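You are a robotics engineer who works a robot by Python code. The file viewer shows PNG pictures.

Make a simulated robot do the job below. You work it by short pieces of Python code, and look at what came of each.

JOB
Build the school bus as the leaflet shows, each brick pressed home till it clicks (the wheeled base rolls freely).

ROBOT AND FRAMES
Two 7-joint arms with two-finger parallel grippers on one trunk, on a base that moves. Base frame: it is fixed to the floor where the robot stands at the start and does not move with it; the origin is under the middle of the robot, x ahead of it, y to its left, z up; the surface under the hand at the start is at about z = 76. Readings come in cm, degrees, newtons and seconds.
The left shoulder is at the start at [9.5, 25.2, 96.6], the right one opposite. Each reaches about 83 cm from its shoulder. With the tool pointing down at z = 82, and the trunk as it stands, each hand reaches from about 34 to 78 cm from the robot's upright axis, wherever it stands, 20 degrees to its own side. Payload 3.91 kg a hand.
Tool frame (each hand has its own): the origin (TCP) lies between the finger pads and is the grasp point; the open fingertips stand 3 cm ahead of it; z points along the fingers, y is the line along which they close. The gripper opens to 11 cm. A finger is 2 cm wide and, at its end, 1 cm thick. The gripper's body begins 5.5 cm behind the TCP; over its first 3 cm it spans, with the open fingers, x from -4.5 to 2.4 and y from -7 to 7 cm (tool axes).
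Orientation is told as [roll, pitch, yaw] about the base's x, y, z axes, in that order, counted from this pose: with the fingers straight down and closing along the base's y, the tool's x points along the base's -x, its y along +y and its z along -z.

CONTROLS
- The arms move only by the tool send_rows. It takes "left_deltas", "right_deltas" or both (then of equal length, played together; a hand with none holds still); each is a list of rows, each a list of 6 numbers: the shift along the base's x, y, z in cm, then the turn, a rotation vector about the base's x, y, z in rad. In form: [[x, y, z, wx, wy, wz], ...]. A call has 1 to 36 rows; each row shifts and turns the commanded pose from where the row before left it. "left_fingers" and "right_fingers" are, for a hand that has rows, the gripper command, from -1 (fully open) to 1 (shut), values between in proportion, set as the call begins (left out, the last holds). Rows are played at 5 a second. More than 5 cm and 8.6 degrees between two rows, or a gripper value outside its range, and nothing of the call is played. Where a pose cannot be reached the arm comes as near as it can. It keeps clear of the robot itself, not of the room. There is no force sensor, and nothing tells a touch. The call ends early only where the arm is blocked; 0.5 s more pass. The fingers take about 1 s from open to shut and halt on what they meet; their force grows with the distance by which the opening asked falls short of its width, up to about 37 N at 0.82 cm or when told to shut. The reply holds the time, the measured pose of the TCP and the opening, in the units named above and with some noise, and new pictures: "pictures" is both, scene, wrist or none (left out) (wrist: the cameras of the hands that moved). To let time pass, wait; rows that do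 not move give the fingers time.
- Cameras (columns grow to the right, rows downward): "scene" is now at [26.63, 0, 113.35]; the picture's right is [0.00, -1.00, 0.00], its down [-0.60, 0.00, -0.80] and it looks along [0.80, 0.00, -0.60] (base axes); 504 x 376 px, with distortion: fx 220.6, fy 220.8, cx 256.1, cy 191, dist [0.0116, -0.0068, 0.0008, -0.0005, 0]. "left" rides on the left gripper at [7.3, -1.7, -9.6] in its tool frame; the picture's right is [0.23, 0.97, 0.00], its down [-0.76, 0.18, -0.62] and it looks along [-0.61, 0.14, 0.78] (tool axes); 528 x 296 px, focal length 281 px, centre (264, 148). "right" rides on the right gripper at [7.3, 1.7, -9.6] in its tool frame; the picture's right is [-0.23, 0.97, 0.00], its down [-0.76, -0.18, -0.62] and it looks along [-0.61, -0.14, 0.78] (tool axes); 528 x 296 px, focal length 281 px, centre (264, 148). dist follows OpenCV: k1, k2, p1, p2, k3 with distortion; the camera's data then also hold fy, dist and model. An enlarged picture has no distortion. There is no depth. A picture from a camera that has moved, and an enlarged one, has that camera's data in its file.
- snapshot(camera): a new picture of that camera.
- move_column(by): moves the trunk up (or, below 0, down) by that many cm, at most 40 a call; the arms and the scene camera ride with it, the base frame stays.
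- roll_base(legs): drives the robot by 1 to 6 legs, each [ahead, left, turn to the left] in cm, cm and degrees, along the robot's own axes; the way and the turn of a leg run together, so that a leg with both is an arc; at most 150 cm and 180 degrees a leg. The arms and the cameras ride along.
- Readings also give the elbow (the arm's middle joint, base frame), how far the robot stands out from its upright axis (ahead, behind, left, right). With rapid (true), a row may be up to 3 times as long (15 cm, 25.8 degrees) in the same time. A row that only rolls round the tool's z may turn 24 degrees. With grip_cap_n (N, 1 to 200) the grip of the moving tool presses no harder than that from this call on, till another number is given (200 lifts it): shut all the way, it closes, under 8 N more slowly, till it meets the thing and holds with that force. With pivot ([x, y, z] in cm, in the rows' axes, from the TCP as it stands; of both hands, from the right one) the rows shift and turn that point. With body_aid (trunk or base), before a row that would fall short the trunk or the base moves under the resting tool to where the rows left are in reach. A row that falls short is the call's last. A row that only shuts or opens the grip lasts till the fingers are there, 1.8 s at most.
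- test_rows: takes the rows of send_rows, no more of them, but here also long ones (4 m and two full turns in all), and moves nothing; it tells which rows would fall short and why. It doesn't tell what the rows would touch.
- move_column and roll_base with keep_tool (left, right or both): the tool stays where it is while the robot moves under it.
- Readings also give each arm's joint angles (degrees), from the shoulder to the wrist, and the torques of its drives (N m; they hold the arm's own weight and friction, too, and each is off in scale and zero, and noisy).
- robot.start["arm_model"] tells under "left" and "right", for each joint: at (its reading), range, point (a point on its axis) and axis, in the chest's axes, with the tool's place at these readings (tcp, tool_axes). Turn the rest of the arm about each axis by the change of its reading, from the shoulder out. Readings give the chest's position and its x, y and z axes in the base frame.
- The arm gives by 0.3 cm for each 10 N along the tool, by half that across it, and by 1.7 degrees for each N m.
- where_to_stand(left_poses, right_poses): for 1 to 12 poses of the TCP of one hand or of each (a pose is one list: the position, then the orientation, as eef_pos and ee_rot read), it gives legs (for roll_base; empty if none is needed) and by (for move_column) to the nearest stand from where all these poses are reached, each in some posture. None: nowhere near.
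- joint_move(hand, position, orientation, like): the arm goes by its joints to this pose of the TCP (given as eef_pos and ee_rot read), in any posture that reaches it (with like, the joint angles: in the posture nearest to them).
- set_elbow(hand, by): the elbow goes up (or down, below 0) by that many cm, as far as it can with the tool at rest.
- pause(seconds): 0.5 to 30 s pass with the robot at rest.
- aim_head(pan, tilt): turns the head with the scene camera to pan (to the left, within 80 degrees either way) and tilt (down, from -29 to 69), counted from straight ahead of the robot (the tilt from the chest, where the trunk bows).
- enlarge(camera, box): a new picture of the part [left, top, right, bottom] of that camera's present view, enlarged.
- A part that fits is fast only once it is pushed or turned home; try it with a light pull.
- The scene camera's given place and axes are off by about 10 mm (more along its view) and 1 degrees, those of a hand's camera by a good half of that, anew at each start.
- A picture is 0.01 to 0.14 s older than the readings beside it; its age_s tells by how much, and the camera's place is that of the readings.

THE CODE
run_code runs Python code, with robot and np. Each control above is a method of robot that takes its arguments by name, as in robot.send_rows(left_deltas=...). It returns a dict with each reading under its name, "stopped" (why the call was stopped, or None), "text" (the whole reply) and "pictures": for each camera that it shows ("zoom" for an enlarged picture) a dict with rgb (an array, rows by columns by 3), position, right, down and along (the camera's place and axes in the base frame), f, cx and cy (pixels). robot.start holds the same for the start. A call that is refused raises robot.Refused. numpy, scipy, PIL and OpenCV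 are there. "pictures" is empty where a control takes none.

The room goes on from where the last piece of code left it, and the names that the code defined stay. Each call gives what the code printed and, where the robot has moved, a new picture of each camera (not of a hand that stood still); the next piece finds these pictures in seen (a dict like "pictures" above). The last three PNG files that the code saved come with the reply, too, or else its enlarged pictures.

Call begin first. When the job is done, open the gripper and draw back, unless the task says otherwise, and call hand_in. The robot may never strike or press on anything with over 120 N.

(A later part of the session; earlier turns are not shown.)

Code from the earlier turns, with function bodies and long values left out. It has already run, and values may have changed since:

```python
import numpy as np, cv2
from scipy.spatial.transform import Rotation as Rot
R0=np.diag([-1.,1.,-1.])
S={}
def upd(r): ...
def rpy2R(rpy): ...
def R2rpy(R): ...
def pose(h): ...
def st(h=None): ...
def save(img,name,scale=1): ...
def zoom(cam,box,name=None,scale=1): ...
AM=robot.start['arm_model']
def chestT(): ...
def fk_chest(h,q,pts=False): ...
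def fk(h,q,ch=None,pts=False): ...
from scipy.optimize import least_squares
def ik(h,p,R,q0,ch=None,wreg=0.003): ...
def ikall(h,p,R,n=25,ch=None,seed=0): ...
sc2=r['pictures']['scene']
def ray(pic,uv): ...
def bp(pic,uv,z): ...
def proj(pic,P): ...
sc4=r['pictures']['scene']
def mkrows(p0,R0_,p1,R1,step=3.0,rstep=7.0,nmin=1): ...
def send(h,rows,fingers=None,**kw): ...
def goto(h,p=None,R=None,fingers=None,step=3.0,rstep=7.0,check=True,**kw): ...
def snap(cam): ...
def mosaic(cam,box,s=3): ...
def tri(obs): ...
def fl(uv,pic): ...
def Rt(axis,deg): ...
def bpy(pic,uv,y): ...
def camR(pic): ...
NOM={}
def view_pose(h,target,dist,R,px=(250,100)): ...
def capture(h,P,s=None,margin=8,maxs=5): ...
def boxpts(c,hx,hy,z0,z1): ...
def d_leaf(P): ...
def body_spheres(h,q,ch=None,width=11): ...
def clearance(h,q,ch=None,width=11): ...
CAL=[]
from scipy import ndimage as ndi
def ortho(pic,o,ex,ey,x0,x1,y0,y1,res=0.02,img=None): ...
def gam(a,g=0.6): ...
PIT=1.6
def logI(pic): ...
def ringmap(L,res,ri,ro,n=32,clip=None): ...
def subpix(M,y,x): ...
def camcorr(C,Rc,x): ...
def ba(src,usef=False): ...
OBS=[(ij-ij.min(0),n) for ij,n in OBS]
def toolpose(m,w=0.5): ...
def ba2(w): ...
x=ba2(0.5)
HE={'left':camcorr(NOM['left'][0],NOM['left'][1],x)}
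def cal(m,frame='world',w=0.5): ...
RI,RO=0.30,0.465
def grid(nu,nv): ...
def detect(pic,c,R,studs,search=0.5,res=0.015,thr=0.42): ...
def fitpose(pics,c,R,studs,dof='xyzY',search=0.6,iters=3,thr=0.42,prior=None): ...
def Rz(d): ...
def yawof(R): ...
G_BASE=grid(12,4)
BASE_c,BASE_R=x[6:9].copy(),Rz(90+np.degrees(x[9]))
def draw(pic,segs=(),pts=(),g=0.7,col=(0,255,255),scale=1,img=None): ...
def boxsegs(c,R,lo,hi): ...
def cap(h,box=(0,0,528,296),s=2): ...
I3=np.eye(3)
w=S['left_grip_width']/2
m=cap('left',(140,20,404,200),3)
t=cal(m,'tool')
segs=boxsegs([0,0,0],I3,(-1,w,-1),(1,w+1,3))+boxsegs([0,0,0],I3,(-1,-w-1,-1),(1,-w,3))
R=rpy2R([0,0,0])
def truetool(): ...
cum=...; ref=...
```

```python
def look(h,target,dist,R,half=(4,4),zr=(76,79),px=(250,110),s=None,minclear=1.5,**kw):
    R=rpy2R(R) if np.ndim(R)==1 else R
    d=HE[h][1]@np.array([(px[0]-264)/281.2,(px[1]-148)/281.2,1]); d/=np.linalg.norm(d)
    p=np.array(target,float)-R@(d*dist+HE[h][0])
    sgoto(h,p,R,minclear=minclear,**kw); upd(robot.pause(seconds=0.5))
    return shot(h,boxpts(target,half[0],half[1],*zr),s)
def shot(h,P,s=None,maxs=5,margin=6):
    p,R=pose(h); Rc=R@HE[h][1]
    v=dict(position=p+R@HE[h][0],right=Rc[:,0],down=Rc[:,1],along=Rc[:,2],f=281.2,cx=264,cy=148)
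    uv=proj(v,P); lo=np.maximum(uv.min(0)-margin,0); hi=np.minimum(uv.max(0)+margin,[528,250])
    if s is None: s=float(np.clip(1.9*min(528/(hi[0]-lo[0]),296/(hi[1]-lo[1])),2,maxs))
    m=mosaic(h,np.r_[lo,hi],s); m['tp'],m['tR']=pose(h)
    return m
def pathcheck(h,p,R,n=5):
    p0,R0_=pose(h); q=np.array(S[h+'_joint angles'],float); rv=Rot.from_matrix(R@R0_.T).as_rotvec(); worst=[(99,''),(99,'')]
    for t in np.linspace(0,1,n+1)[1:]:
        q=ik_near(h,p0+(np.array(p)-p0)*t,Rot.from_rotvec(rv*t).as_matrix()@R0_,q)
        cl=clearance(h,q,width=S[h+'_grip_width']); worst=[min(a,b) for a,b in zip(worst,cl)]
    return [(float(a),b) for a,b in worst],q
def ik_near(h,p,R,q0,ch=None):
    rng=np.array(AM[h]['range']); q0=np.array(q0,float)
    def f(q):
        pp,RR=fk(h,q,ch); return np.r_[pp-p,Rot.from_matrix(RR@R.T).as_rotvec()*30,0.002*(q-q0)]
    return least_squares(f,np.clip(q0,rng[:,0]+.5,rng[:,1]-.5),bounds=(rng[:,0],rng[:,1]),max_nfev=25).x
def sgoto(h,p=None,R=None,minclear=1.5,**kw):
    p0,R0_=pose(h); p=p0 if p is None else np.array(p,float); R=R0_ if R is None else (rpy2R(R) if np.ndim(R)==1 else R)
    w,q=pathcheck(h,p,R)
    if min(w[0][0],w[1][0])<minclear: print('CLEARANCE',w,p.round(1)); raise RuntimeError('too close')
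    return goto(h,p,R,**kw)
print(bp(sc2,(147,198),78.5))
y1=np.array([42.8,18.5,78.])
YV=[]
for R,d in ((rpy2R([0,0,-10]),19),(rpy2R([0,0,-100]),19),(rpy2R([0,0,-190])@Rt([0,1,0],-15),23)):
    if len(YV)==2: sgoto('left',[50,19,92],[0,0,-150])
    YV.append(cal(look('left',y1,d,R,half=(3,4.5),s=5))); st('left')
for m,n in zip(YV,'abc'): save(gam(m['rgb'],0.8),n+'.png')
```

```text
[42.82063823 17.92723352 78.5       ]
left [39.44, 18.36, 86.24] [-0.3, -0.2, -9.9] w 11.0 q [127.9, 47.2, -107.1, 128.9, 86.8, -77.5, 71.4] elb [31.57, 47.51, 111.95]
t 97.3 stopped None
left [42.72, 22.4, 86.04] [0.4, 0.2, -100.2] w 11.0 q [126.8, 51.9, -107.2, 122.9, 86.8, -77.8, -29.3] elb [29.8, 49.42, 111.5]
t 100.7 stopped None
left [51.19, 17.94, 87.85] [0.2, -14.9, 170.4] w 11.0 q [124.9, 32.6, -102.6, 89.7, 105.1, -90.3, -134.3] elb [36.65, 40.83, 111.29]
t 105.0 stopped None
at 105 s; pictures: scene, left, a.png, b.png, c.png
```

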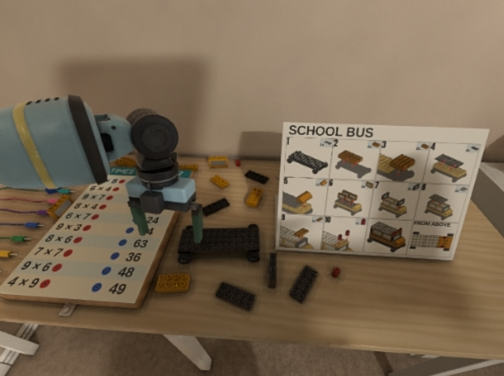

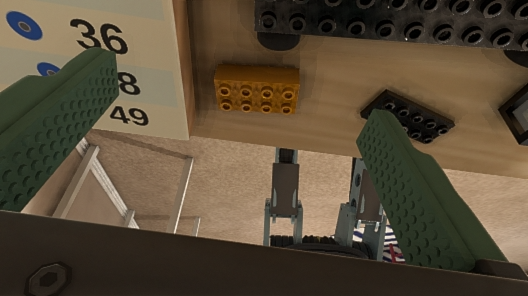

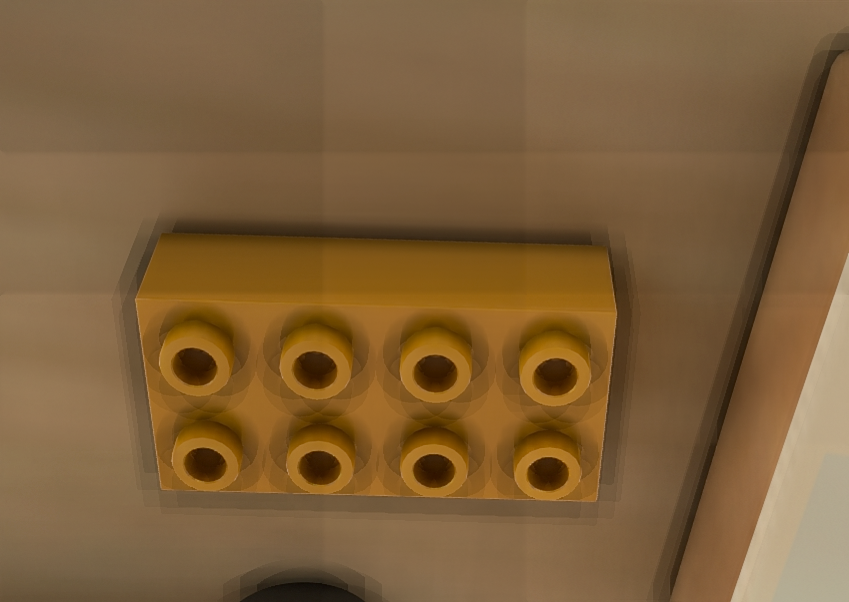

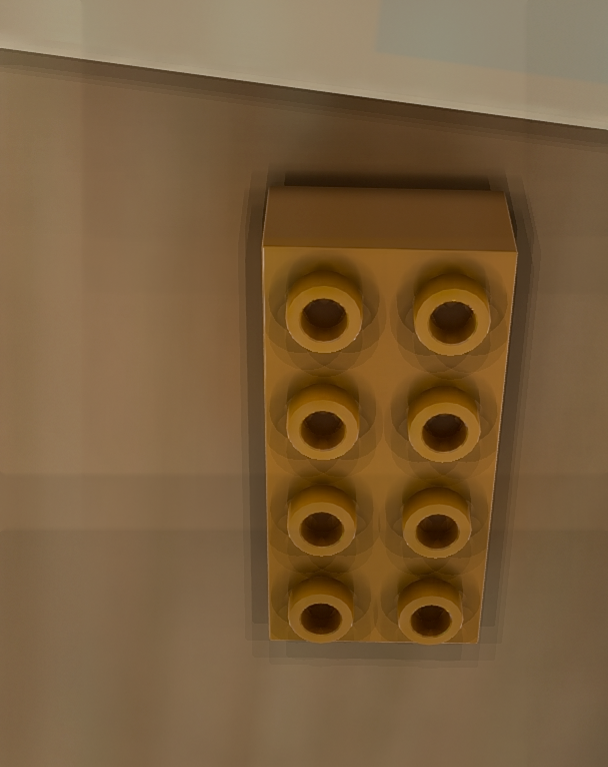

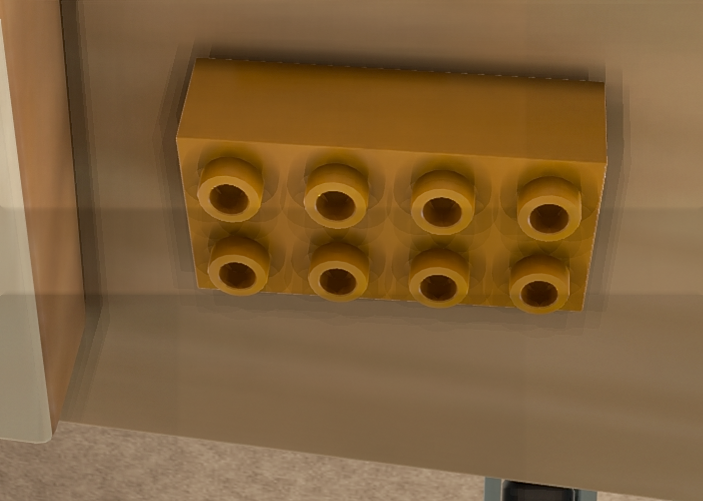

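```python
G24=grid(4,2)
a=bp(YV[0],[(196,362),(553,372)],78.3); print(a)
yaw0=np.degrees(np.arctan2(*(a[1]-a[0])[1::-1])); c0=bp(YV[0],(376,417),78.3)
FY=[]
for m in YV:
    c,R,i=fitpose(m,c0,Rz(yaw0),G24,'xyzY'); print(c.round(3),round(yawof(R),2),i['n'],i['rms']); FY.append((c,R))
cor=[dict(top=[(136,298),(616,312),(597,501),(160,489)],bot=[(161,234),(607,246)]),
     dict(top=[(262.5,246),(517,252),(478,642),(270,640)],bot=[(269,186),(509,192)]),
     dict(top=[(177,137),(607,163),(584,311),(198,288)],bot=[(196,58),(605,83)])]
def f(x):
    out=[]
    for m,(c,R),co in zip(YV,FY,cor):
        for k,z in(('top',-x[0]),('bot',-x[0]-x[1])):
            C=np.array([[a*x[2]/2,b*x[3]/2,z] for a in(-1,1) for b in(-1,1)]); uv=proj(m,c+C@R.T)
            for u in co[k]:
                d=uv-(np.array(u)+0.5); out.append(d[np.linalg.norm(d,axis=1).argmin()])
    return np.concatenate(out)
s=least_squares(f,[0.4,1.92,6.4,3.2]); print(s.x,np.abs(s.fun).max())
```

```text
[[43.14984628 15.56148436 78.3       ]
 [42.98765979 20.27524365 78.3       ]]
[43.983 17.951 78.229] 91.93 8 0.0014
[43.971 17.903 78.272] 91.85 8 0.0029
[43.955 17.969 78.282] 91.93 8 0.0033
[0.41780435 1.86131827 6.34537952 3.14970954] 5.303336725063332
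at 105 s; pictures: none, as the robot has not moved
```

```python
SH=0.44; TZ=75.92
BUS=dict(c=BASE_c.copy(),R=BASE_R@Rz(180),parts=[dict(name='base',u=0,v=0,nu=12,nv=4,zb=-1.9,h=1.9)])
def pcenter(p): return np.array([(p['u']+p['nu']/2-6)*PIT,(p['v']+p['nv']/2-2)*PIT,p['zb']+p['h']])
def pbox(p,m=0.):
    c=pcenter(p); return (c+[-p['nu']*PIT/2-m,-p['nv']*PIT/2-m,-SH-p['h']],c+[p['nu']*PIT/2+m,p['nv']*PIT/2+m,-SH])
def bus_studs():
    top={}
    for p in BUS['parts']:
        for i in range(p['nu']):
            for j in range(p['nv']):
                k=(p['u']+i,p['v']+j); z=p['zb']+p['h']
                if k not in top or top[k][0]<z: top[k]=(z,not(p.get('slope') and i==1))
    return np.array([[(k[0]+.5-6)*PIT,(k[1]+.5-2)*PIT,z] for k,(z,ok) in top.items() if ok])
def hits(C,P,c,R,lo,hi):
    o=R.T@(C-c); d=(P-C)@R; d=np.where(np.abs(d)<1e-9,1e-9,d)
    t0=(np.array(lo)-o)/d; t1=(np.array(hi)-o)/d
    a=np.minimum(t0,t1).max(1); b=np.maximum(t0,t1).min(1)
    return (a<b)&(a<0.999)&(b>0)
def hand_boxes(pic,w):
    P,R=pic['P'],pic['R']; w=w/2; B=[]
    for s in(-1,1):
        B.append((P,R,(-1,min(s*w,s*(w+1)),-6),(1,max(s*w,s*(w+1)),3)))
        B.append((P,R,(-1.1,min(s*w,s*(w+1.8)),-6),(1.1,max(s*w,s*(w+1.8)),0.3)))
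    B.append((P,R,(-4.5,-8,-8.5),(2.4,8,-5.5)))
    return B
def visible(pic,c,R,studs,boxes,rr=0.42):
    ok=np.ones(len(studs),bool); H,W=pic['rgb'].shape[:2]
    for d in([rr,0,0],[-rr,0,0],[0,rr,0],[0,-rr,0],[0,0,0]):
        P=c+(studs+d)@R.T; uv=proj(pic,P); ok&=(uv[:,0]>0)&(uv[:,0]<W)&(uv[:,1]>0)&(uv[:,1]<H)
        for b in boxes: ok&=~hits(pic['position'],P,*b)
    return ok
def fit3(pic,c,R,studs,boxes=(),dof='xyzY',search=0.6,thr=0.42,iters=3):
    c=np.array(c,float); sel=[i for i,k in enumerate('xyzRPY') if k in dof]; own=[b for b in boxes if len(b)==2]; ext=[b for b in boxes if len(b)==4]
    for it in range(iters):
        vis=visible(pic,c,R,studs,ext+[(c,R)+tuple(b) for b in own]); I=[];U=[]
        for z in np.unique(studs[vis,2].round(3)):
            k=np.nonzero(vis&(np.abs(studs[:,2]-z)<1e-2))[0]
            d=detect(pic,c,R,studs[k],search if it==0 else 0.2,thr=thr); I+=list(k[d[0]]); U+=list(d[1])
        if len(I)<(1 if len(sel)<3 else 2): return c,R,dict(n=len(I),nv=int(vis.sum()),rms=9,I=I)
        I=np.array(I);U=np.array(U)
        def ap(x):
            y=np.zeros(6); y[sel]=x; return c+R@y[:3],R@Rot.from_rotvec(y[3:]).as_matrix()
        def f(x):
            cc,RR=ap(x); return np.r_[((proj(pic,cc+studs[I]@RR.T)-U)/pic['f']*np.linalg.norm(cc-pic['position'])).ravel(),x*1e-3]
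        s=least_squares(f,np.zeros(len(sel)),loss='cauchy',f_scale=0.1 if it==0 else 0.02); c,R=ap(s.x)
    e=np.linalg.norm(s.fun[:2*len(I)].reshape(-1,2),axis=1); g=e<0.04
    return c,R,dict(n=int(g.sum()),nv=int(vis.sum()),rms=round(float(np.sqrt((e[g]**2).mean())),4) if g.any() else 9,I=I[g],U=U)
def circ(c,R,studs,r=RO):
    a=np.linspace(0,2*np.pi,21); ring=np.c_[np.cos(a),np.sin(a),0*a]*r
    return [c+(s+ring)@R.T for s in studs]
def partsegs(c,R,nu,nv,h): return boxsegs(c,R,(-nu*.8+.02,-nv*.8+.02,-SH-h),(nu*.8-.02,nv*.8-.02,-SH))
def rel(h,dp,dR=None,fingers=None,step=3.,rstep=7.,settle=0.5,**kw):
    rows=mkrows(np.zeros(3),I3,dp,I3 if dR is None else dR,step,rstep)
    r=send(h,rows,fingers,**kw)
    if settle: upd(robot.pause(seconds=settle))
    return r
def fcmd(w): return float(np.clip(1-2*w/11.03,-1,1))
def fingers(h,w,**kw):
    r=send(h,[[0,0,0,0,0,0]],1.0 if w<=0 else fcmd(w),**kw); return S[h+'_grip_width']
def wrap(a,p=360): return (a+p/2)%p-p/2
def tyaw(h): return S[h+'_ee_rot'][2]
c,R=FY[1]; Y1=dict(c=np.mean([f[0] for f in FY],0),R=R)
sgoto('left',[48,19,90],[0,0,-130])
gy=yawof(R)-180
sgoto('left',Y1['c']+[0,1.5,7],[0,0,gy],fingers=fcmd(5.2)); upd(robot.pause(seconds=0.5))
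m=cal(shot('left',boxpts(Y1['c'],2,3.5,76,78.3),s=4))
c,R,i=fit3(m,Y1['c'],Y1['R'],G24,hand_boxes(m,S['left_grip_width'])); print(c.round(3),yawof(R),i['n'],i['rms'],m['P'],R2rpy(m['R']))
save(draw(m,partsegs(c,R,4,2,1.92)+circ(c,R,G24[i['I']])),'a.png'); st('left')
```

```text
[43.909 17.959 78.384] 91.87087851035882 8 0.0043 [43.92194481 19.5633002  85.27228576] [ -0.15466401  -0.09323542 -88.21120325]
left [44.0, 19.59, 85.39] [-0.1, -0.1, -88.2] w 5.17 q [128.8, 45.6, -109.8, 119.2, 88.8, -75.1, -15.5] elb [32.51, 46.96, 112.41]
t 109.6 stopped None
at 110 s; pictures: scene, left, a.png
```

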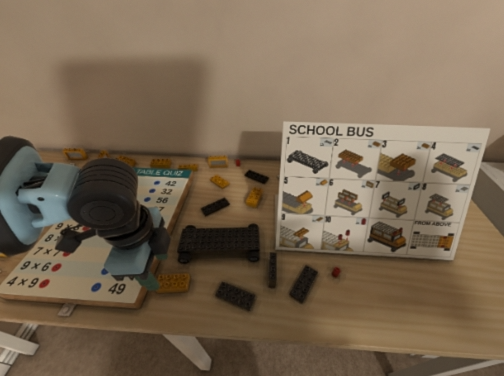

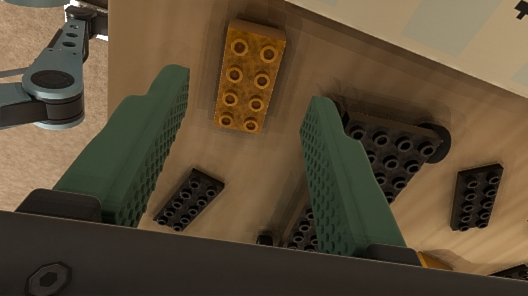

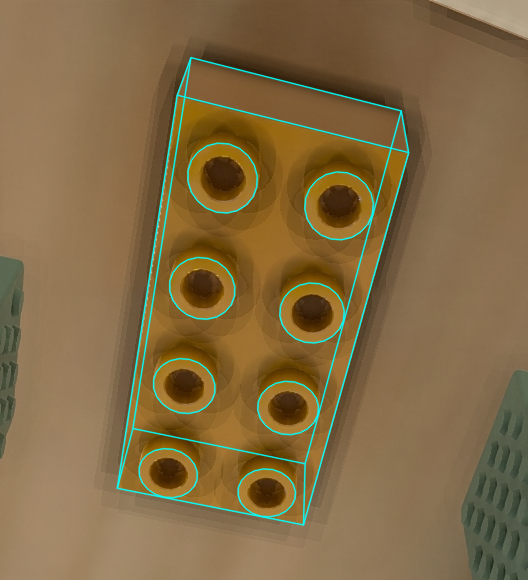

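```python
d=c+[0,0,1.44]-m['P']; dy=wrap(yawof(R)-R2rpy(m['R'])[2],180); print(d,dy)
rel('left',[d[0],d[1],0],Rz(dy),settle=0); rel('left',[0,0,d[2]],step=1.5,settle=0)
print(fingers('left',0)); st('left')
rel('left',[0,0,7],step=1.5); st('left')
def inhand(h,held,dof='xyzRPY',show=None,s=4):
    p,R=pose(h); nu,nv=held['nu'],held['nv']
    P=p+(held['c']+boxpts([0,0],nu*.8,nv*.8,-SH-held['h'],0)@held['R'].T)@R.T
    m=shot(h,P,s=s); t=cal(m,'tool')
    c,Rr,i=fit3(t,held['c'],held['R'],held['studs'],hand_boxes(t,S[h+'_grip_width']),dof=dof,search=0.5)
    if show: save(draw(t,partsegs(c,Rr,nu,nv,held['h'])+circ(c,Rr,held['studs'][i['I']])),show)
    print('inhand',c.round(3),Rot.from_matrix(R0@Rr).as_euler('xyz',degrees=True).round(2),i['n'],'/',i['nv'],i['rms'])
    return c,Rr,i
HELD=dict(nu=4,nv=2,h=1.92,studs=G24,c=np.array([0,0,1.44]),R=R0@Rz(0))
o=inhand('left',HELD,show='a.png'); o2=inhand('left',HELD,dof='xyzY')
```

```text
[-0.01326118 -1.60382069 -5.44841204] 0.08208176014386481
3.04
left [43.96, 18.06, 79.79] [-0.2, 0.0, -87.9] w 3.04 q [121.3, 41.6, -112.2, 115.7, 81.6, -70.5, -12.5] elb [34.05, 45.17, 109.4]
t 112.3 stopped None
left [43.86, 17.87, 86.64] [-0.2, 0.0, -87.9] w 3.04 q [129.2, 43.4, -107.6, 119.1, 90.4, -76.9, -13.3] elb [33.16, 45.97, 112.48]
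t 114.4 stopped None
inhand [-0.201  0.01   1.385] [ 0.15 -0.46  0.99] 8 / 8 0.0069
inhand [-0.18   0.008  1.349] [0. 0. 1.] 8 / 8 0.0079
at 114 s; pictures: scene, left, a.png
```

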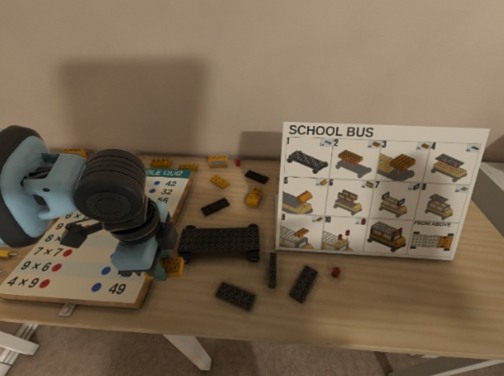

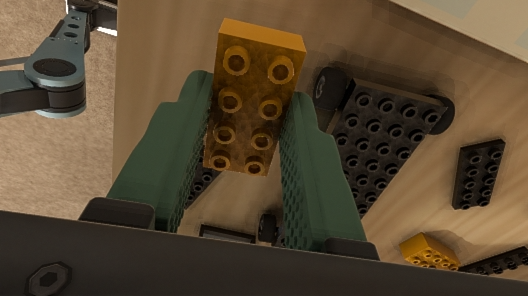

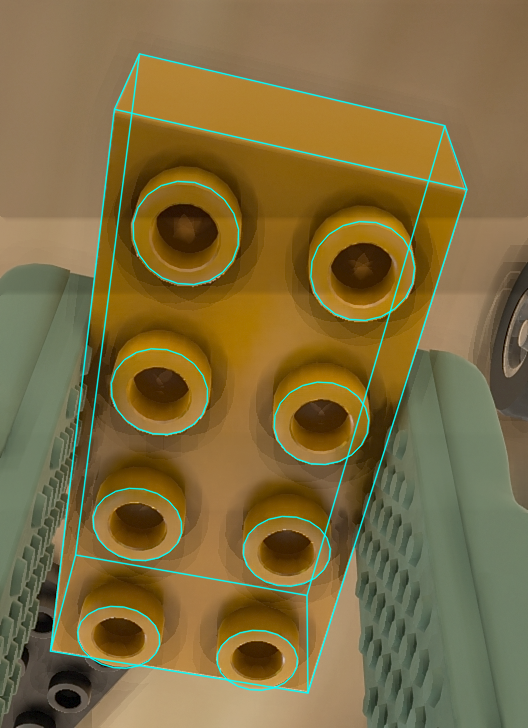

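```python
A_=R0@Rz(-1.0)@R0; HE['left']=(A_@HE['left'][0],A_@HE['left'][1]); BUS['R']=Rz(-1)@BUS['R']
HELD['c'],HELD['R'],_=inhand('left',HELD)
def held_box(held,P,R,m=0.03):
    return (P+R@held['c'],R@held['R'],(-held['nu']*.8-m,-held['nv']*.8-m,-SH-held['h']),(held['nu']*.8+m,held['nv']*.8+m,-0.1))
def bus_view(h,held=None,focus=None,s=3,show=None,search=0.6,dof='xyzY',update=True,rad=9,heldfit='xyzRPY',m=None):
    c,R=BUS['c'],BUS['R']; st_=bus_studs(); p,Rt_=pose(h)
    if m is None:
        Rc=Rt_@HE[h][1]; v=dict(position=p+Rt_@HE[h][0],right=Rc[:,0],down=Rc[:,1],along=Rc[:,2],f=281.2,cx=264,cy=148,rgb=np.zeros((296,528,1)),P=p,R=Rt_)
        bx=hand_boxes(v,S[h+'_grip_width'])+([held_box(held,p,Rt_)] if held else [])+[(c,R)+pbox(q) for q in BUS['parts']]
        vis=visible(v,c,R,st_,bx,0.1)
        if focus is not None: vis&=np.linalg.norm(st_[:,:2]-focus[:2],axis=1)<rad
        P=c+st_[vis]@R.T
        if held: P=np.r_[P,p+(held['c']+held['studs']@held['R'].T)@Rt_.T]
        m=shot(h,P,s=s,margin=18)
    w=cal(m); out=dict(m=m,w=w,P=w['P'],Rt=w['R']); hb=hand_boxes(w,S[h+'_grip_width']); segs=[]
    if held:
        hc,hR=w['P']+w['R']@held['c'],w['R']@held['R']
        if heldfit:
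            hc,hR,ih=fit3(w,hc,hR,held['studs'],hb,dof=heldfit,search=0.35); out['ih']=ih
            if ih['n']>=held.get('nmin',3): held['c'],held['R']=w['R'].T@(hc-w['P']),w['R'].T@hR
            else: print('held fit poor',ih['n']); hc,hR=w['P']+w['R']@held['c'],w['R']@held['R']
            segs+=circ(hc,hR,held['studs'][ih['I']]) if len(ih['I']) else []
        out['hc'],out['hR']=hc,hR
        hb.append(held_box(held,w['P'],w['R'])); segs+=partsegs(hc,hR,held['nu'],held['nv'],held['h'])
    c,R,i=fit3(w,c,R,st_,hb+[pbox(q) for q in BUS['parts']],dof=dof,search=search)
    out.update(c=c,R=R,i=i)
    if update and i['n']>=4: BUS['c'],BUS['R']=c,R
    if show:
        a=draw(w,segs); a=draw(w,circ(c,R,st_[i['I']]) if len(i['I']) else [],col=(0,255,0),img=a); save(a,show)
    return out
def eul(R): return Rot.from_matrix(R).as_euler('xyz',degrees=True)
def err(o,part):
    e=o['R'].T@(o['hc']-o['c'])-pcenter(part); a=eul(o['R'].T@o['hR']@Rz(-part.get('rot',0)))
    if abs(a[2])>90: a=eul(o['R'].T@o['hR']@Rz(180-part.get('rot',0)))
    return e,a
def rep(o,part):
    e,a=err(o,part); print('err uvz',e.round(3),'rpy',a.round(2),'| bus',o['c'].round(2),round(yawof(o['R']),2),o['i']['n'],'/',o['i']['nv'],o['i']['rms'],'| held',(o['Rt'].T@(o['hc']-o['P'])).round(3),o['ih']['n'] if 'ih' in o else '', 'w',S['left_grip_width'])
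    return e,a
def align(h,held,part,dz,tol=0.03,n=4,show=None,level=True,**kw):
    for k in range(n):
        o=bus_view(h,held,pcenter(part),show=show,**kw); e,a=rep(o,part); kw['search']=0.35
        if o['i']['n']<4: raise RuntimeError('bus fit poor')
        if np.abs(e[:2]).max()<tol and abs(a[2])<0.25 and abs(e[2]-dz)<0.12 and (not level or np.abs(a[:2]).max()<0.7): return o
        if k==n-1: return o
        rv=o['R']@np.radians([-a[0]*(level and abs(a[0])>0.5),-a[1]*(level and abs(a[1])>0.5),-a[2]]); dR=Rot.from_rotvec(rv).as_matrix()
        r_=o['hc']-o['P']; dp=o['R']@(np.array([0,0,dz])-e)-(dR@r_-r_)
        rel(h,dp,dR,step=1.0)
def over(h,held,part,dz,yaw=None,**kw):
    Rp=BUS['R']@Rz(part.get('rot',0)); p0,Rt_=pose(h); cands=[Rp@Rz(k)@held['R'].T for k in(0,180)]
    yaw=tyaw(h) if yaw is None else yaw
    Rn=min(cands,key=lambda R:abs(wrap(R2rpy(R)[2]-yaw)))
    p=BUS['c']+BUS['R']@(pcenter(part)+[0,0,dz])-Rn@held['c']
    return sgoto(h,p,Rn,**kw)
PA=dict(name='A',u=0,v=0,nu=4,nv=2,zb=0,h=1.92)
over('left',HELD,PA,3.5); upd(robot.pause(seconds=0.5))
o=align('left',HELD,PA,1.4,show='a.png')
```

```text
inhand [-0.201  0.007  1.385] [ 0.14 -0.45 -0.01] 8 / 8 0.0069
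err uvz [-0.218  0.079  3.554] rpy [ 0.11 -0.28  0.35] | bus [53.47  8.67 79.57] -90.14 6 / 7 0.0068 | held [-0.194  0.007  1.371] 8 w 3.04
err uvz [-0.017  0.04   1.563] rpy [ 0.14 -0.21 -0.14] | bus [53.57  8.51 79.6 ] -90.18 8 / 9 0.0056 | held [-0.198  0.007  1.374] 8 w 3.04
err uvz [-0.024  0.03   1.367] rpy [ 0.15 -0.14 -0.14] | bus [53.46  8.57 79.55] -90.24 9 / 10 0.0063 | held [-0.196  0.006  1.371] 8 w 3.04
at 118 s; pictures: scene, left, a.png
```

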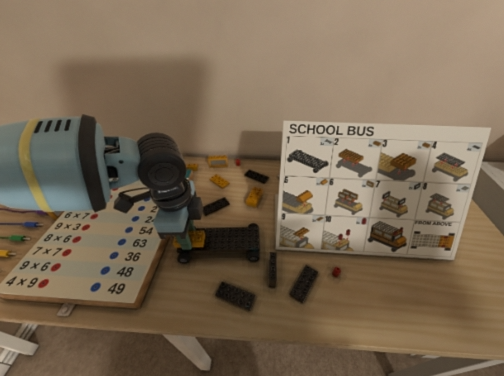

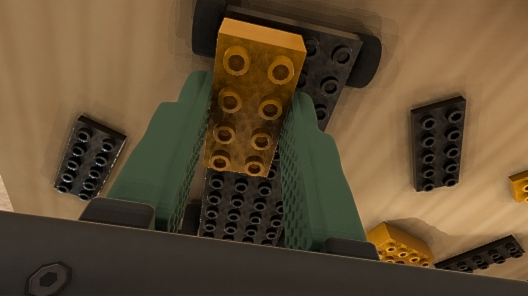

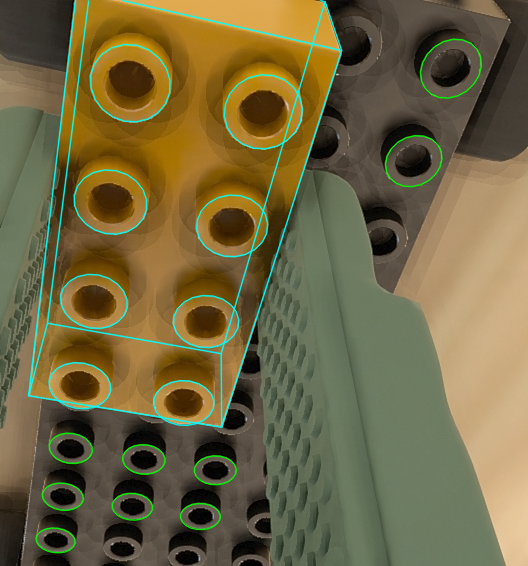

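```python
o=align('left',HELD,PA,0.7,tol=0.025,rad=11)
e,a=err(o,PA); zc=e[2]
for dz in (0.2,0.15,0.15,0.2,0.2,0.2):
    rel('left',[0,0,-dz]); zc-=dz
    o=bus_view('left',HELD,pcenter(PA),show='a.png',search=0.35,rad=11); print('cmd',round(zc,2),end=' '); rep(o,PA); print('    ',S['left_joint torques'],S['left_eef_pos'])
```

```text
err uvz [-0.034  0.033  1.381] rpy [ 0.08 -0.08 -0.17] | bus [53.46  8.57 79.54] -90.21 11 / 11 0.0065 | held [-0.192  0.007  1.364] 8 w 3.04
err uvz [ 0.084 -0.066  0.677] rpy [ 0.07 -0.18 -0.19] | bus [53.54  8.71 79.56] -90.21 8 / 8 0.0066 | held [-0.201  0.006  1.379] 8 w 3.04
err uvz [-0.015  0.034  0.666] rpy [ 0.1  -0.26 -0.18] | bus [53.51  8.64 79.58] -90.17 8 / 8 0.0062 | held [-0.203  0.006  1.381] 8 w 3.05
err uvz [-0.025  0.035  0.667] rpy [ 0.08 -0.2   0.29] | bus [53.55  8.64 79.64] -90.12 8 / 8 0.0063 | held [-0.198  0.006  1.373] 8 w 3.05
cmd 0.47 err uvz [-0.022  0.035  0.512] rpy [ 0.04 -0.21  0.26] | bus [53.48  8.67 79.59] -90.09 9 / 9 0.006 | held [-0.201  0.006  1.377] 8 w 3.05
     [19.08, -1.31, 7.4, -0.59, 0.04, -0.02, -0.07] [51.97, 15.36, 83.48]
cmd 0.32 err uvz [-0.022  0.016  0.434] rpy [ 0.04 -0.25  0.25] | bus [53.49  8.59 79.56] -90.15 9 / 9 0.0063 | held [-0.202  0.005  1.378] 8 w 3.05
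     [18.83, -0.07, 7.34, -0.6, 0.01, -0.02, -0.01] [52.07, 15.24, 83.36]
cmd 0.17 err uvz [-0.004 -0.025  0.385] rpy [ 0.02 -0.28  0.16] | bus [53.52  8.6  79.56] -90.09 9 / 9 0.0068 | held [-0.202  0.005  1.378] 8 w 3.05
     [18.26, -0.76, 6.94, -0.86, -0.21, 0.11, 0.01] [52.05, 15.23, 83.31]
cmd -0.03 err uvz [-0.004 -0.027  0.382] rpy [ 0.13 -0.21  0.16] | bus [53.57  8.66 79.6 ] -90.09 9 / 9 0.0064 | held [-0.2    0.006  1.374] 8 w 3.05
     [16.5, -0.41, 5.75, -1.37, -0.11, 0.03, 0.05] [52.02, 15.28, 83.33]
cmd -0.23 err uvz [-0.001 -0.025  0.355] rpy [ 0.04 -0.35  0.12] | bus [53.57  8.68 79.6 ] -90.08 9 / 9 0.0067 | held [-0.204  0.006  1.381] 8 w 3.05
     [14.52, -0.34, 4.67, -1.39, -0.26, 0.14, 0.04] [52.02, 15.3, 83.31]
cmd -0.43 err uvz [-0.004 -0.031  0.338] rpy [ 0.21 -0.38  0.16] | bus [53.49  8.51 79.58] -90.09 9 / 9 0.0061 | held [-0.201  0.005  1.377] 8 w 3.05
     [13.46, -0.91, 3.3, -1.09, -0.35, 0.17, 0.04] [51.87, 15.13, 83.28]
at 127 s; pictures: scene, left, a.png
```

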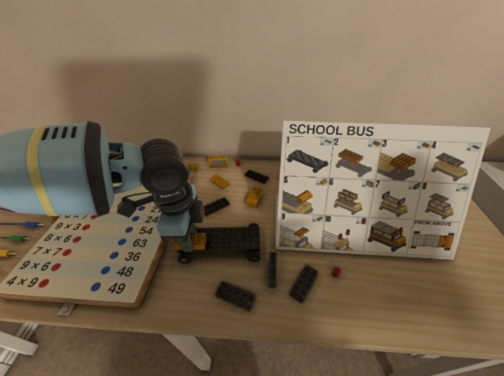

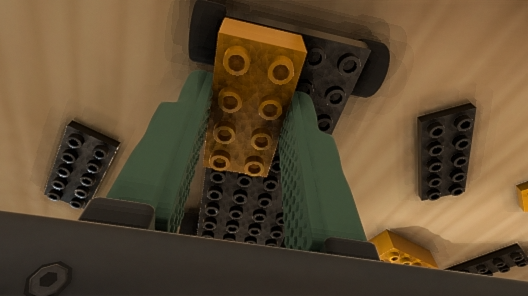

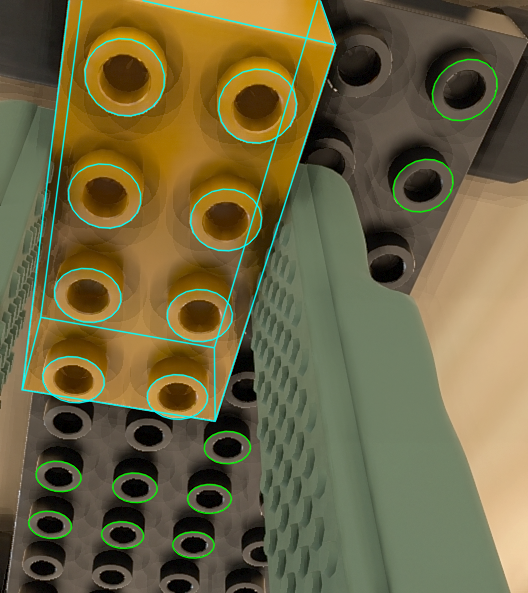

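```python
def jac(h,q):
    p,R=fk(h,q); J=np.zeros((6,7))
    for i in range(7):
        q2=np.array(q,float); q2[i]+=0.01; p2,R2=fk(h,q2)
        J[:3,i]=(p2-p)/100/np.radians(0.01); J[3:,i]=Rot.from_matrix(R2@R.T).as_rotvec()/np.radians(0.01)
    return J
def force(h,tau0):
    J=jac(h,S[h+'_joint angles']); dt=np.array(S[h+'_joint torques'])-tau0
    W=1/np.array([.4,.4,.2,.2,.3,.3,.3]); return -np.linalg.lstsq(J[:3].T*W[:,None],dt*W,rcond=None)[0]
tau0=np.array([19.0,-0.7,7.37,-0.6,0.03,-0.02,-0.03]); print(force('left',tau0))
for k in range(6):
    rel('left',[0,0,-0.2]); zc-=0.2
    o=bus_view('left',HELD,pcenter(PA),show='a.png',search=0.35,rad=11); print('cmd',round(zc,2),end=' '); e,a=rep(o,PA); print('    ',force('left',tau0).round(1),S['left_joint torques'],S['left_eef_pos'])
    if e[2]<0.06: break
```

```text
[-2.51026385  0.5423538  13.88712898]
cmd -0.63 err uvz [ 0.004 -0.014  0.314] rpy [-0.17 -0.21  0.11] | bus [53.51  8.49 79.59] -90.11 9 / 9 0.0062 | held [-0.203  0.006  1.379] 8 w 3.05
     [-2.7 -0.6 16.5] [12.06, -0.04, 2.27, -1.21, -0.68, 0.17, 0.03] [51.89, 15.14, 83.25]
cmd -0.83 err uvz [-0.003 -0.017  0.041] rpy [-0.04 -0.22  0.13] | bus [53.55  8.42 79.55] -90.14 11 / 11 0.0076 | held [-0.201  0.005  1.376] 8 w 3.05
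     [-2.3 -0.  17. ] [11.64, -0.15, 2.28, -0.96, -0.78, 0.26, 0.05] [51.91, 15.02, 82.99]
at 130 s; pictures: scene, left, a.png
```

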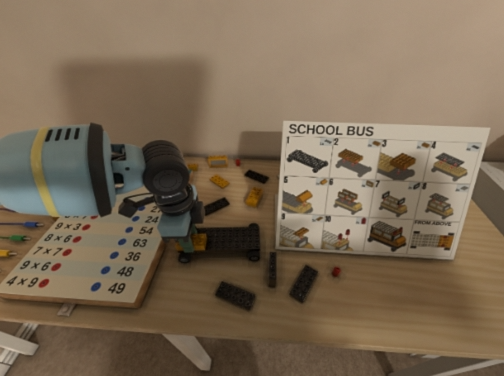

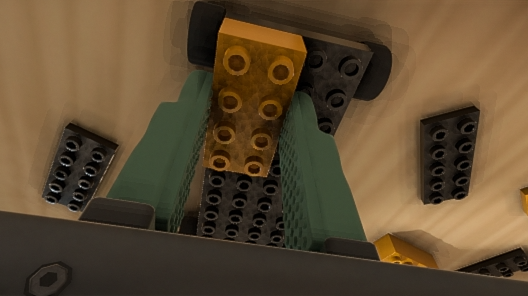

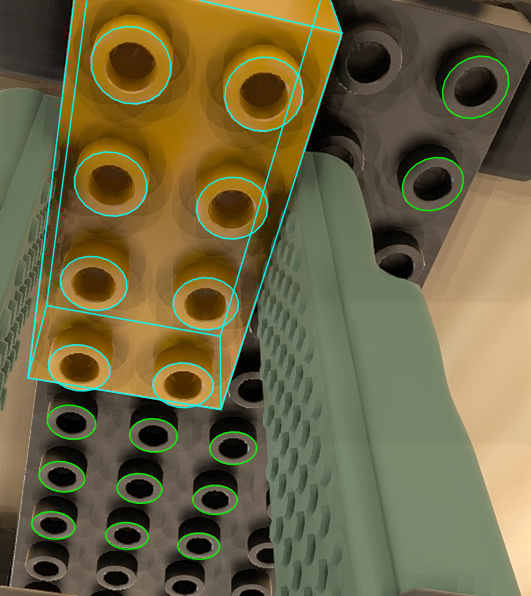

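```python
for k in range(3):
    rel('left',[0,0,-0.25]); zc-=0.25
    o=bus_view('left',HELD,pcenter(PA),show='a.png',search=0.35,rad=11); print('cmd',round(zc,2),end=' '); e,a=rep(o,PA); print('    ',force('left',tau0).round(1),S['left_eef_pos'])
```

```text
cmd -1.08 err uvz [ 0.002 -0.015  0.036] rpy [-0.08 -0.21  0.11] | bus [53.57  8.48 79.53] -90.14 11 / 11 0.0076 | held [-0.201  0.005  1.375] 8 w 3.05
     [-3.4 -0.4 21.2] [51.95, 15.12, 82.94]
cmd -1.33 err uvz [ 0.    -0.019  0.037] rpy [ 0.03 -0.19  0.14] | bus [53.57  8.47 79.53] -90.17 11 / 11 0.0077 | held [-0.201  0.005  1.374] 8 w 3.05
     [-5.   0.3 25.6] [51.95, 15.11, 82.94]
cmd -1.58 err uvz [-0.002 -0.017  0.04 ] rpy [-0.02 -0.21  0.14] | bus [53.58  8.38 79.68] -90.14 11 / 11 0.0067 | held [-0.201  0.006  1.372] 8 w 3.05
     [-5.3 -0.2 31.9] [51.96, 15.02, 82.97]
at 133 s; pictures: scene, a.png
```

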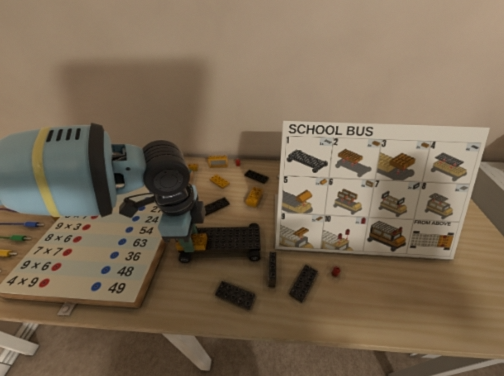

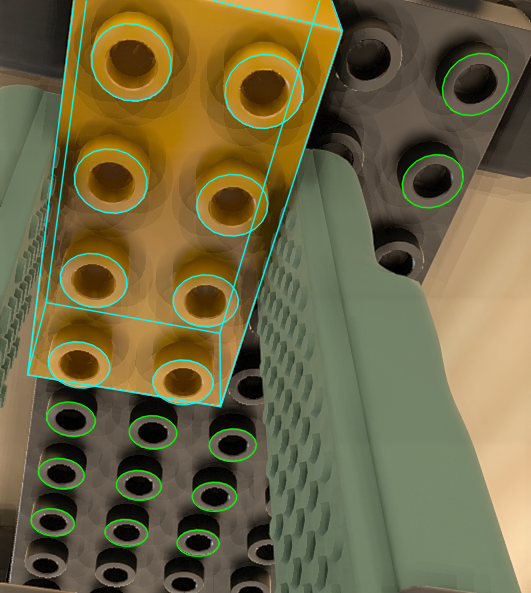

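```python
rel('left',[0,0,1.5]); print(force('left',tau0).round(1))
fingers('left',5.0); rel('left',[0,0,6],step=1.5,fingers=None)
BUS['parts'].append(PA); fingers('left',11)
def check(h,show='a.png',s=3,names=None,m=None):
    o=bus_view(h,None,None,s=s,show=show,dof='xyzRPY',update=False,m=m); w=o['w']; c,R=o['c'],o['R']
    print('bus',c.round(2),eul(R).round(2),o['i']['n'],'/',o['i']['nv'],o['i']['rms'])
    st_=bus_studs(); hb=hand_boxes(w,S[h+'_grip_width'])+[(c,R)+pbox(q) for q in BUS['parts']]; res={}
    for q in BUS['parts']:
        if names and q['name'] not in names: continue
        pc=pcenter(q); k=(np.abs(st_[:,0]-pc[0])<q['nu']*.8)&(np.abs(st_[:,1]-pc[1])<q['nv']*.8)&(np.abs(st_[:,2]-pc[2])<.01)
        if k.sum()<3: continue
        cc,RR,i=fit3(w,c+R@pc,R,st_[k]-pc,hb,dof='xyzY',search=0.45)
        if i['n']>=3: res[q['name']]=R.T@(cc-c)-pc; print('  ',q['name'],res[q['name']].round(3),round(yawof(R.T@RR),2),i['n'],i['rms'])
    if o['i']['n']>=6: BUS['c'],BUS['R']=c,Rz(yawof(R))
    return res
sgoto('left',[53,14,90],[0,0,-80]); upd(robot.pause(seconds=0.5)); check('left')
```

```text
[1.7 0.6 2. ]
bus [53.52  8.74 79.61] [ -0.1    0.23 -89.99] 43 / 43 0.0068
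   base [-0.  0.  0.] -0.0 37 0.0072
   A [ 0.001 -0.001 -0.   ] 0.02 6 0.0026
at 139 s; pictures: scene, left, a.png
```

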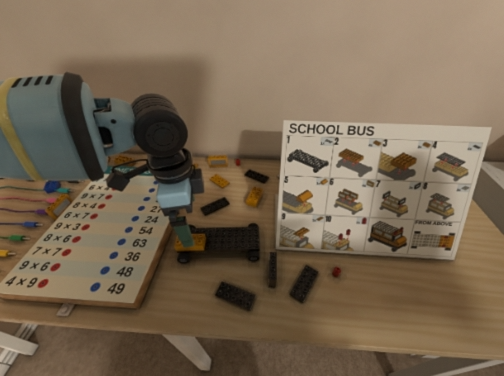

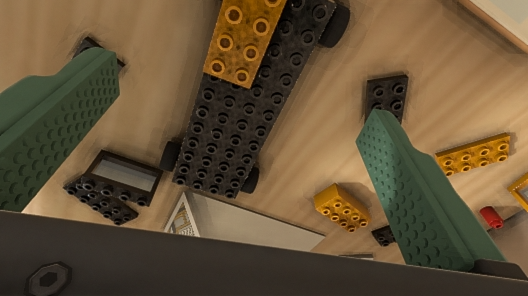

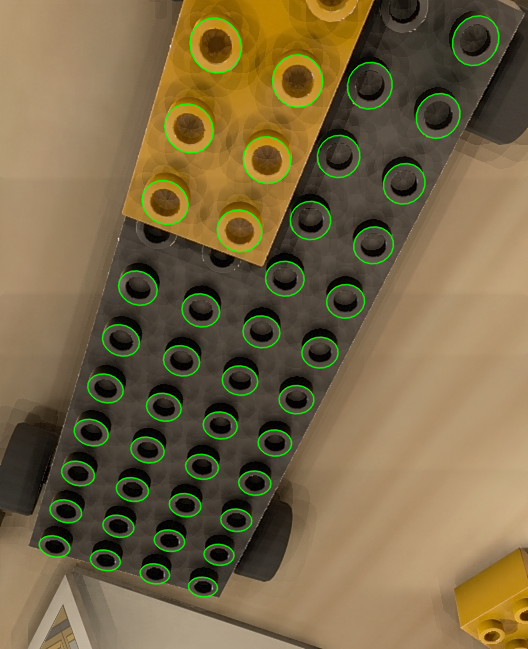

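```python
KIND=dict(Y=dict(nu=4,nv=2,h=1.92),K=dict(nu=5,nv=2,h=0.64),YP=dict(nu=4,nv=2,h=0.64),W=dict(nu=4,nv=4,h=0.64),WIN=dict(nu=4,nv=1,h=3.84),RED=dict(nu=1,nv=1,h=1.92),SL=dict(nu=2,nv=4,h=1.92))
for k,v in KIND.items(): v['studs']=grid(v['nu'],v['nv'])
KIND['SL']['studs']=KIND['SL']['studs'][KIND['SL']['studs'][:,0]<0]
def find(pic,kind,xy,rad=2.5,z=None,dof='xyY'):
    K=KIND[kind]; z=TZ+K['h']+SH if z is None else z; res=0.04; E=rad+5
    L,xs,ys=ortho(pic,[xy[0],xy[1],z],[1,0,0],[0,1,0],-E,E,-E,E,res,img=logI(pic))
    M=ndi.maximum_filter(np.clip(ringmap(L,res,RI,RO),0,None),5)**2; n=int(rad/res); c0=int(round(E/res)); best=(-1,)
    for a in np.arange(0,360 if kind=='SL' else 180,2.5):
        o=np.round((K['studs']@Rz(a).T)[:,:2]/res).astype(int)+c0
        acc=sum(M[y-n:y+n+1,x-n:x+n+1] for x,y in o); k=np.unravel_index(acc.argmax(),acc.shape)
        if acc.max()>best[0]: best=(acc.max(),a,(k[1]-n)*res,(k[0]-n)*res)
    c=np.array([xy[0]+best[2],xy[1]+best[3],z]); R=Rz(best[1])
    c,R,i=fit3(pic,c,R,K['studs'],dof=dof if kind!='RED' else 'xy',search=0.3,thr=0.3)
    return dict(kind=kind,c=c,R=R,n=i['n'],rms=i['rms'],score=round(float(np.sqrt(best[0]/len(K['studs']))),2))
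def showparts(pic,names,fn,flip=True,scale=1):
    segs=[]
    for n in names:
        q=PARTS[n]; K=KIND[q['kind']]; segs+=partsegs(q['c'],q['R'],K['nu'],K['nv'],K['h'])
    a=draw(pic,segs); save(a[::-1,::-1] if flip else a,fn,scale)
PARTS={}
def findall(pic,lst,**kw):
    for n,k,xy in lst:
        q=PARTS[n]=find(pic,k,xy,**kw); print(n,q['c'].round(2),round(yawof(q['R']),1),q['n'],q['rms'],q['score'])
sgoto('left',[62,12,96],[0,0,-15]); upd(robot.pause(seconds=0.5))
V1=cal(shot('left',boxpts([77,10],14,17,76,80),s=3))
findall(V1,[('Y2','Y',(68.5,.5)),('K3','K',(65.4,12.5)),('K4','K',(79.4,-.3)),('YP','YP',(76.7,12.1)),('R2','RED',(86,6.1)),('WY1','WIN',(85.6,13.2)),('SL','SL',(86,24))])
showparts(V1,['Y2','K3','K4','YP','R2','WY1','SL'],'a.png')
sgoto('left',[64,44,99],[0,0,0]); upd(robot.pause(seconds=0.5))
V2=cal(shot('left',boxpts([80,48],14,22,76,80),s=3)); save(V2['rgb'][::-1,::-1],'b.png'); st('left')
```

```text
Y2 [6.931e+01 4.000e-02 7.828e+01] 158.8 8 0.005 0.94
K3 [66.43 11.6  77.  ] 122.2 10 0.0069 0.87
K4 [79.41 -0.8  77.  ] 57.5 10 0.0074 0.8
YP [77.29 11.37 77.  ] 47.3 8 0.0105 0.93
R2 [86.15  5.61 78.28] 0.0 1 0.0 0.73
WY1 [85.66 12.4  80.2 ] 93.1 4 0.0059 0.93
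SL [84.42 22.71 78.28] 4.2 4 0.009 0.73
left [63.98, 44.13, 99.0] [0.3, -0.1, -0.3] w 10.98 q [134.1, 41.9, -104.9, 50.8, 101.2, -92.7, 7.5] elb [32.99, 45.18, 115.68]
t 144.6 stopped None
at 145 s; pictures: scene, left, a.png, b.png
```

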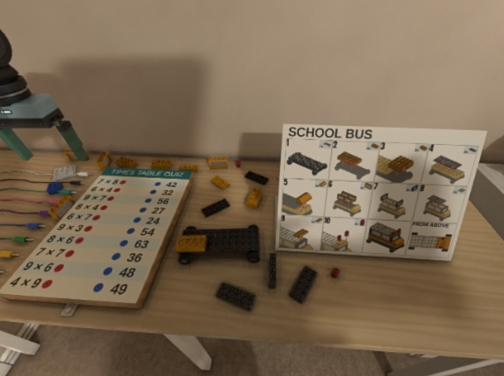

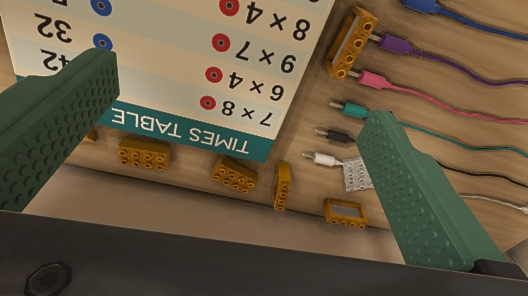

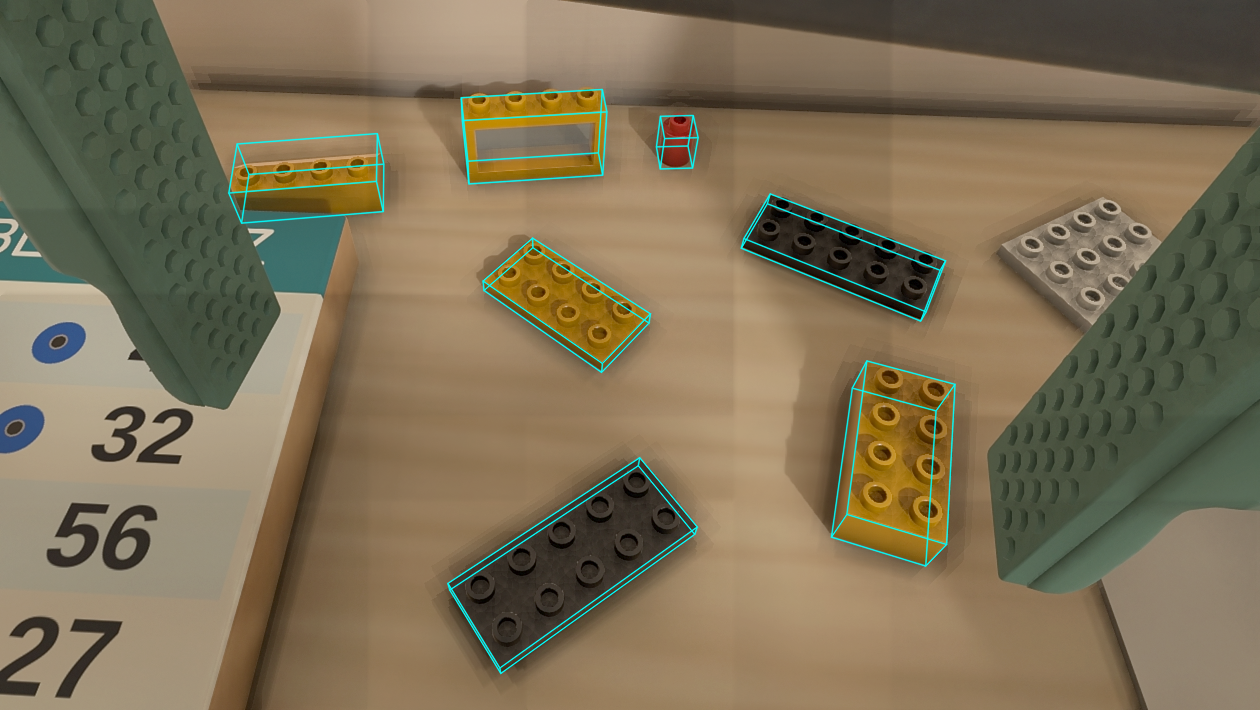

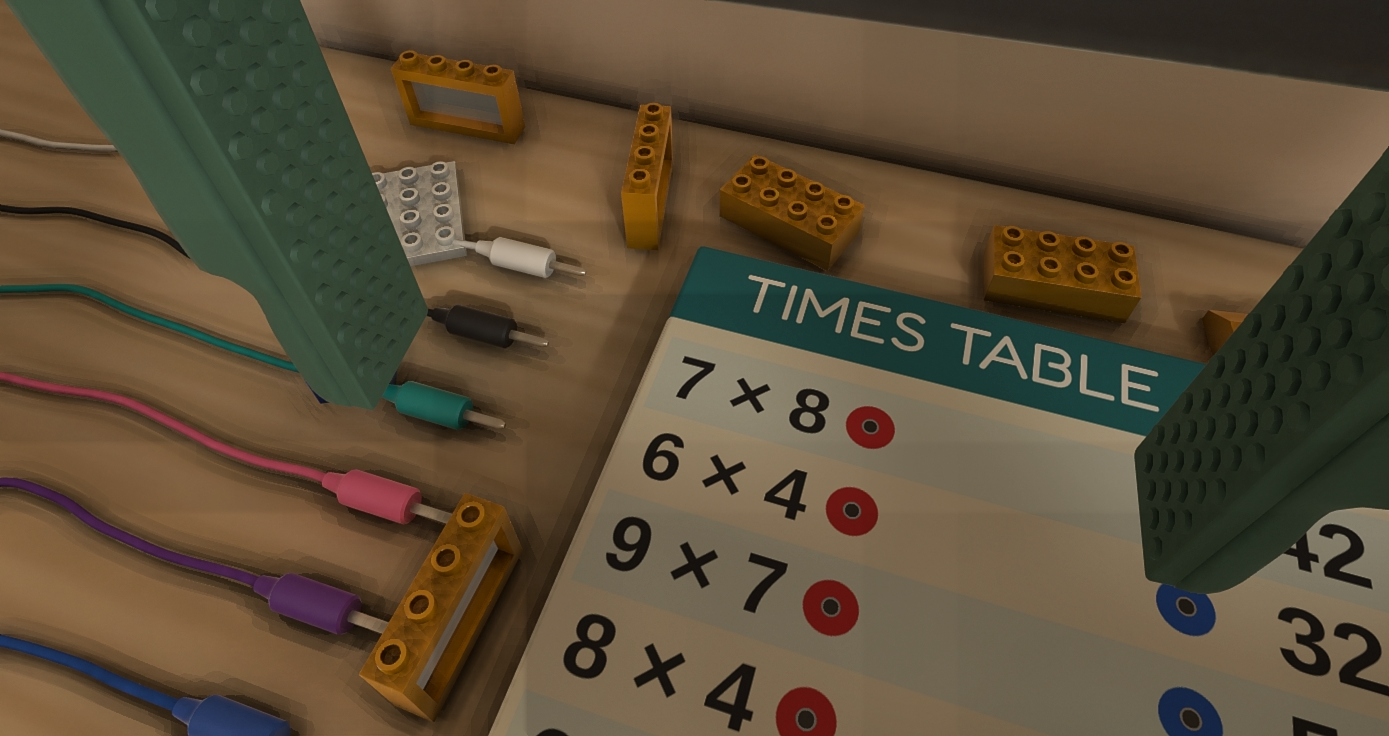

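```python
def fb(pic,uv,z): return bp(pic,fl(uv,pic),z)
findall(V2,[('Y3','Y',fb(V2,(1067,256),78.3)[:2]),('Y4','Y',fb(V2,(795,192),78.3)[:2]),('WY2','WIN',fb(V2,(647,142),80.2)[:2]),('WY3','WIN',fb(V2,(450,63),80.2)[:2]),('WY4','WIN',fb(V2,(432,582),80.2)[:2]),('W2','W',fb(V2,(395,210),77)[:2])],rad=1.2)
print('wall',[fb(V2,u,TZ).round(1) for u in((330,52),(700,124),(1290,245))],[fb(V1,u,TZ).round(1) for u in((210,92),(700,110),(1240,126))])
print('quiz',tri([(V1,fl((346,219),V1)),(sc4,(235,181))]))
print('quiz FL',[fb(V2,(702,246),z).round(1) for z in (78,79)],'FR',[fb(V1,(346,219),z).round(1) for z in (78,79)],'FR foot',fb(V1,(356,262),TZ).round(1),fb(V1,(245,705),TZ).round(1))
print('leaf stand',fb(V1,(1100,582),TZ).round(1),fb(V1,(1145,708),TZ).round(1))
sgoto('left',[52,20,96],[0,0,-60]); sgoto('left',[44,6,92],[0,0,-85]); upd(robot.pause(seconds=0.5))
V3=cal(shot('left',boxpts([45,-4],9,14,76,80),s=3))
findall(V3,[('K1','K',(40.5,3.5)),('K2','K',(43,-10.5)),('WK1','WIN',(45,-4)),('R1','RED',(45,-17.5))],rad=2.5)
showparts(V3,['K1','K2','WK1','R1'],'a.png')
```

```text
Y3 [85.88 32.74 78.28] 90.0 8 0.005 0.93
Y4 [87.26 45.53 78.28] 67.0 8 0.0062 0.92
WY2 [87.22 52.68 80.2 ] 6.7 4 0.0098 0.92
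WY3 [90.96 64.26 80.2 ] 87.1 4 0.0055 0.95
WY4 [65.37 54.09 80.2 ] 172.0 4 0.0066 0.9
W2 [83.26 64.88 77.  ] 26.5 9 0.0097 0.67
wall [array([95.7, 75.2, 75.9]), array([93.9, 51.6, 75.9]), array([91.1, 21.2, 75.9])] [array([92. , 29.1, 75.9]), array([89.6,  3.8, 75.9]), array([ 87.3, -23.3,  75.9])]
quiz (array([83.94287977, 22.2022709 , 74.32926854]), [array([14.5, -4.1]), array([ 1.6, -0.2])])
quiz FL [array([83.1, 49.1, 78. ]), array([82.3, 48.9, 79. ])] FR [array([80.7, 20.5, 78. ]), array([79.8, 20.2, 79. ])] FR foot [80.1 20.4 75.9] [62.4 22.  75.9]
leaf stand [65.  -6.  75.9] [61.1 -5.6 75.9]
K1 [41.33  4.5  77.  ] 67.0 9 0.0102 0.76
K2 [ 43.59 -10.43  77.  ] 143.8 10 0.0095 0.8
WK1 [46.05 -3.6  80.2 ] 174.7 4 0.0047 0.68
R1 [ 45.58 -17.89  78.28] 0.0 1 0.0 0.55
at 149 s; pictures: scene, left, a.png
```

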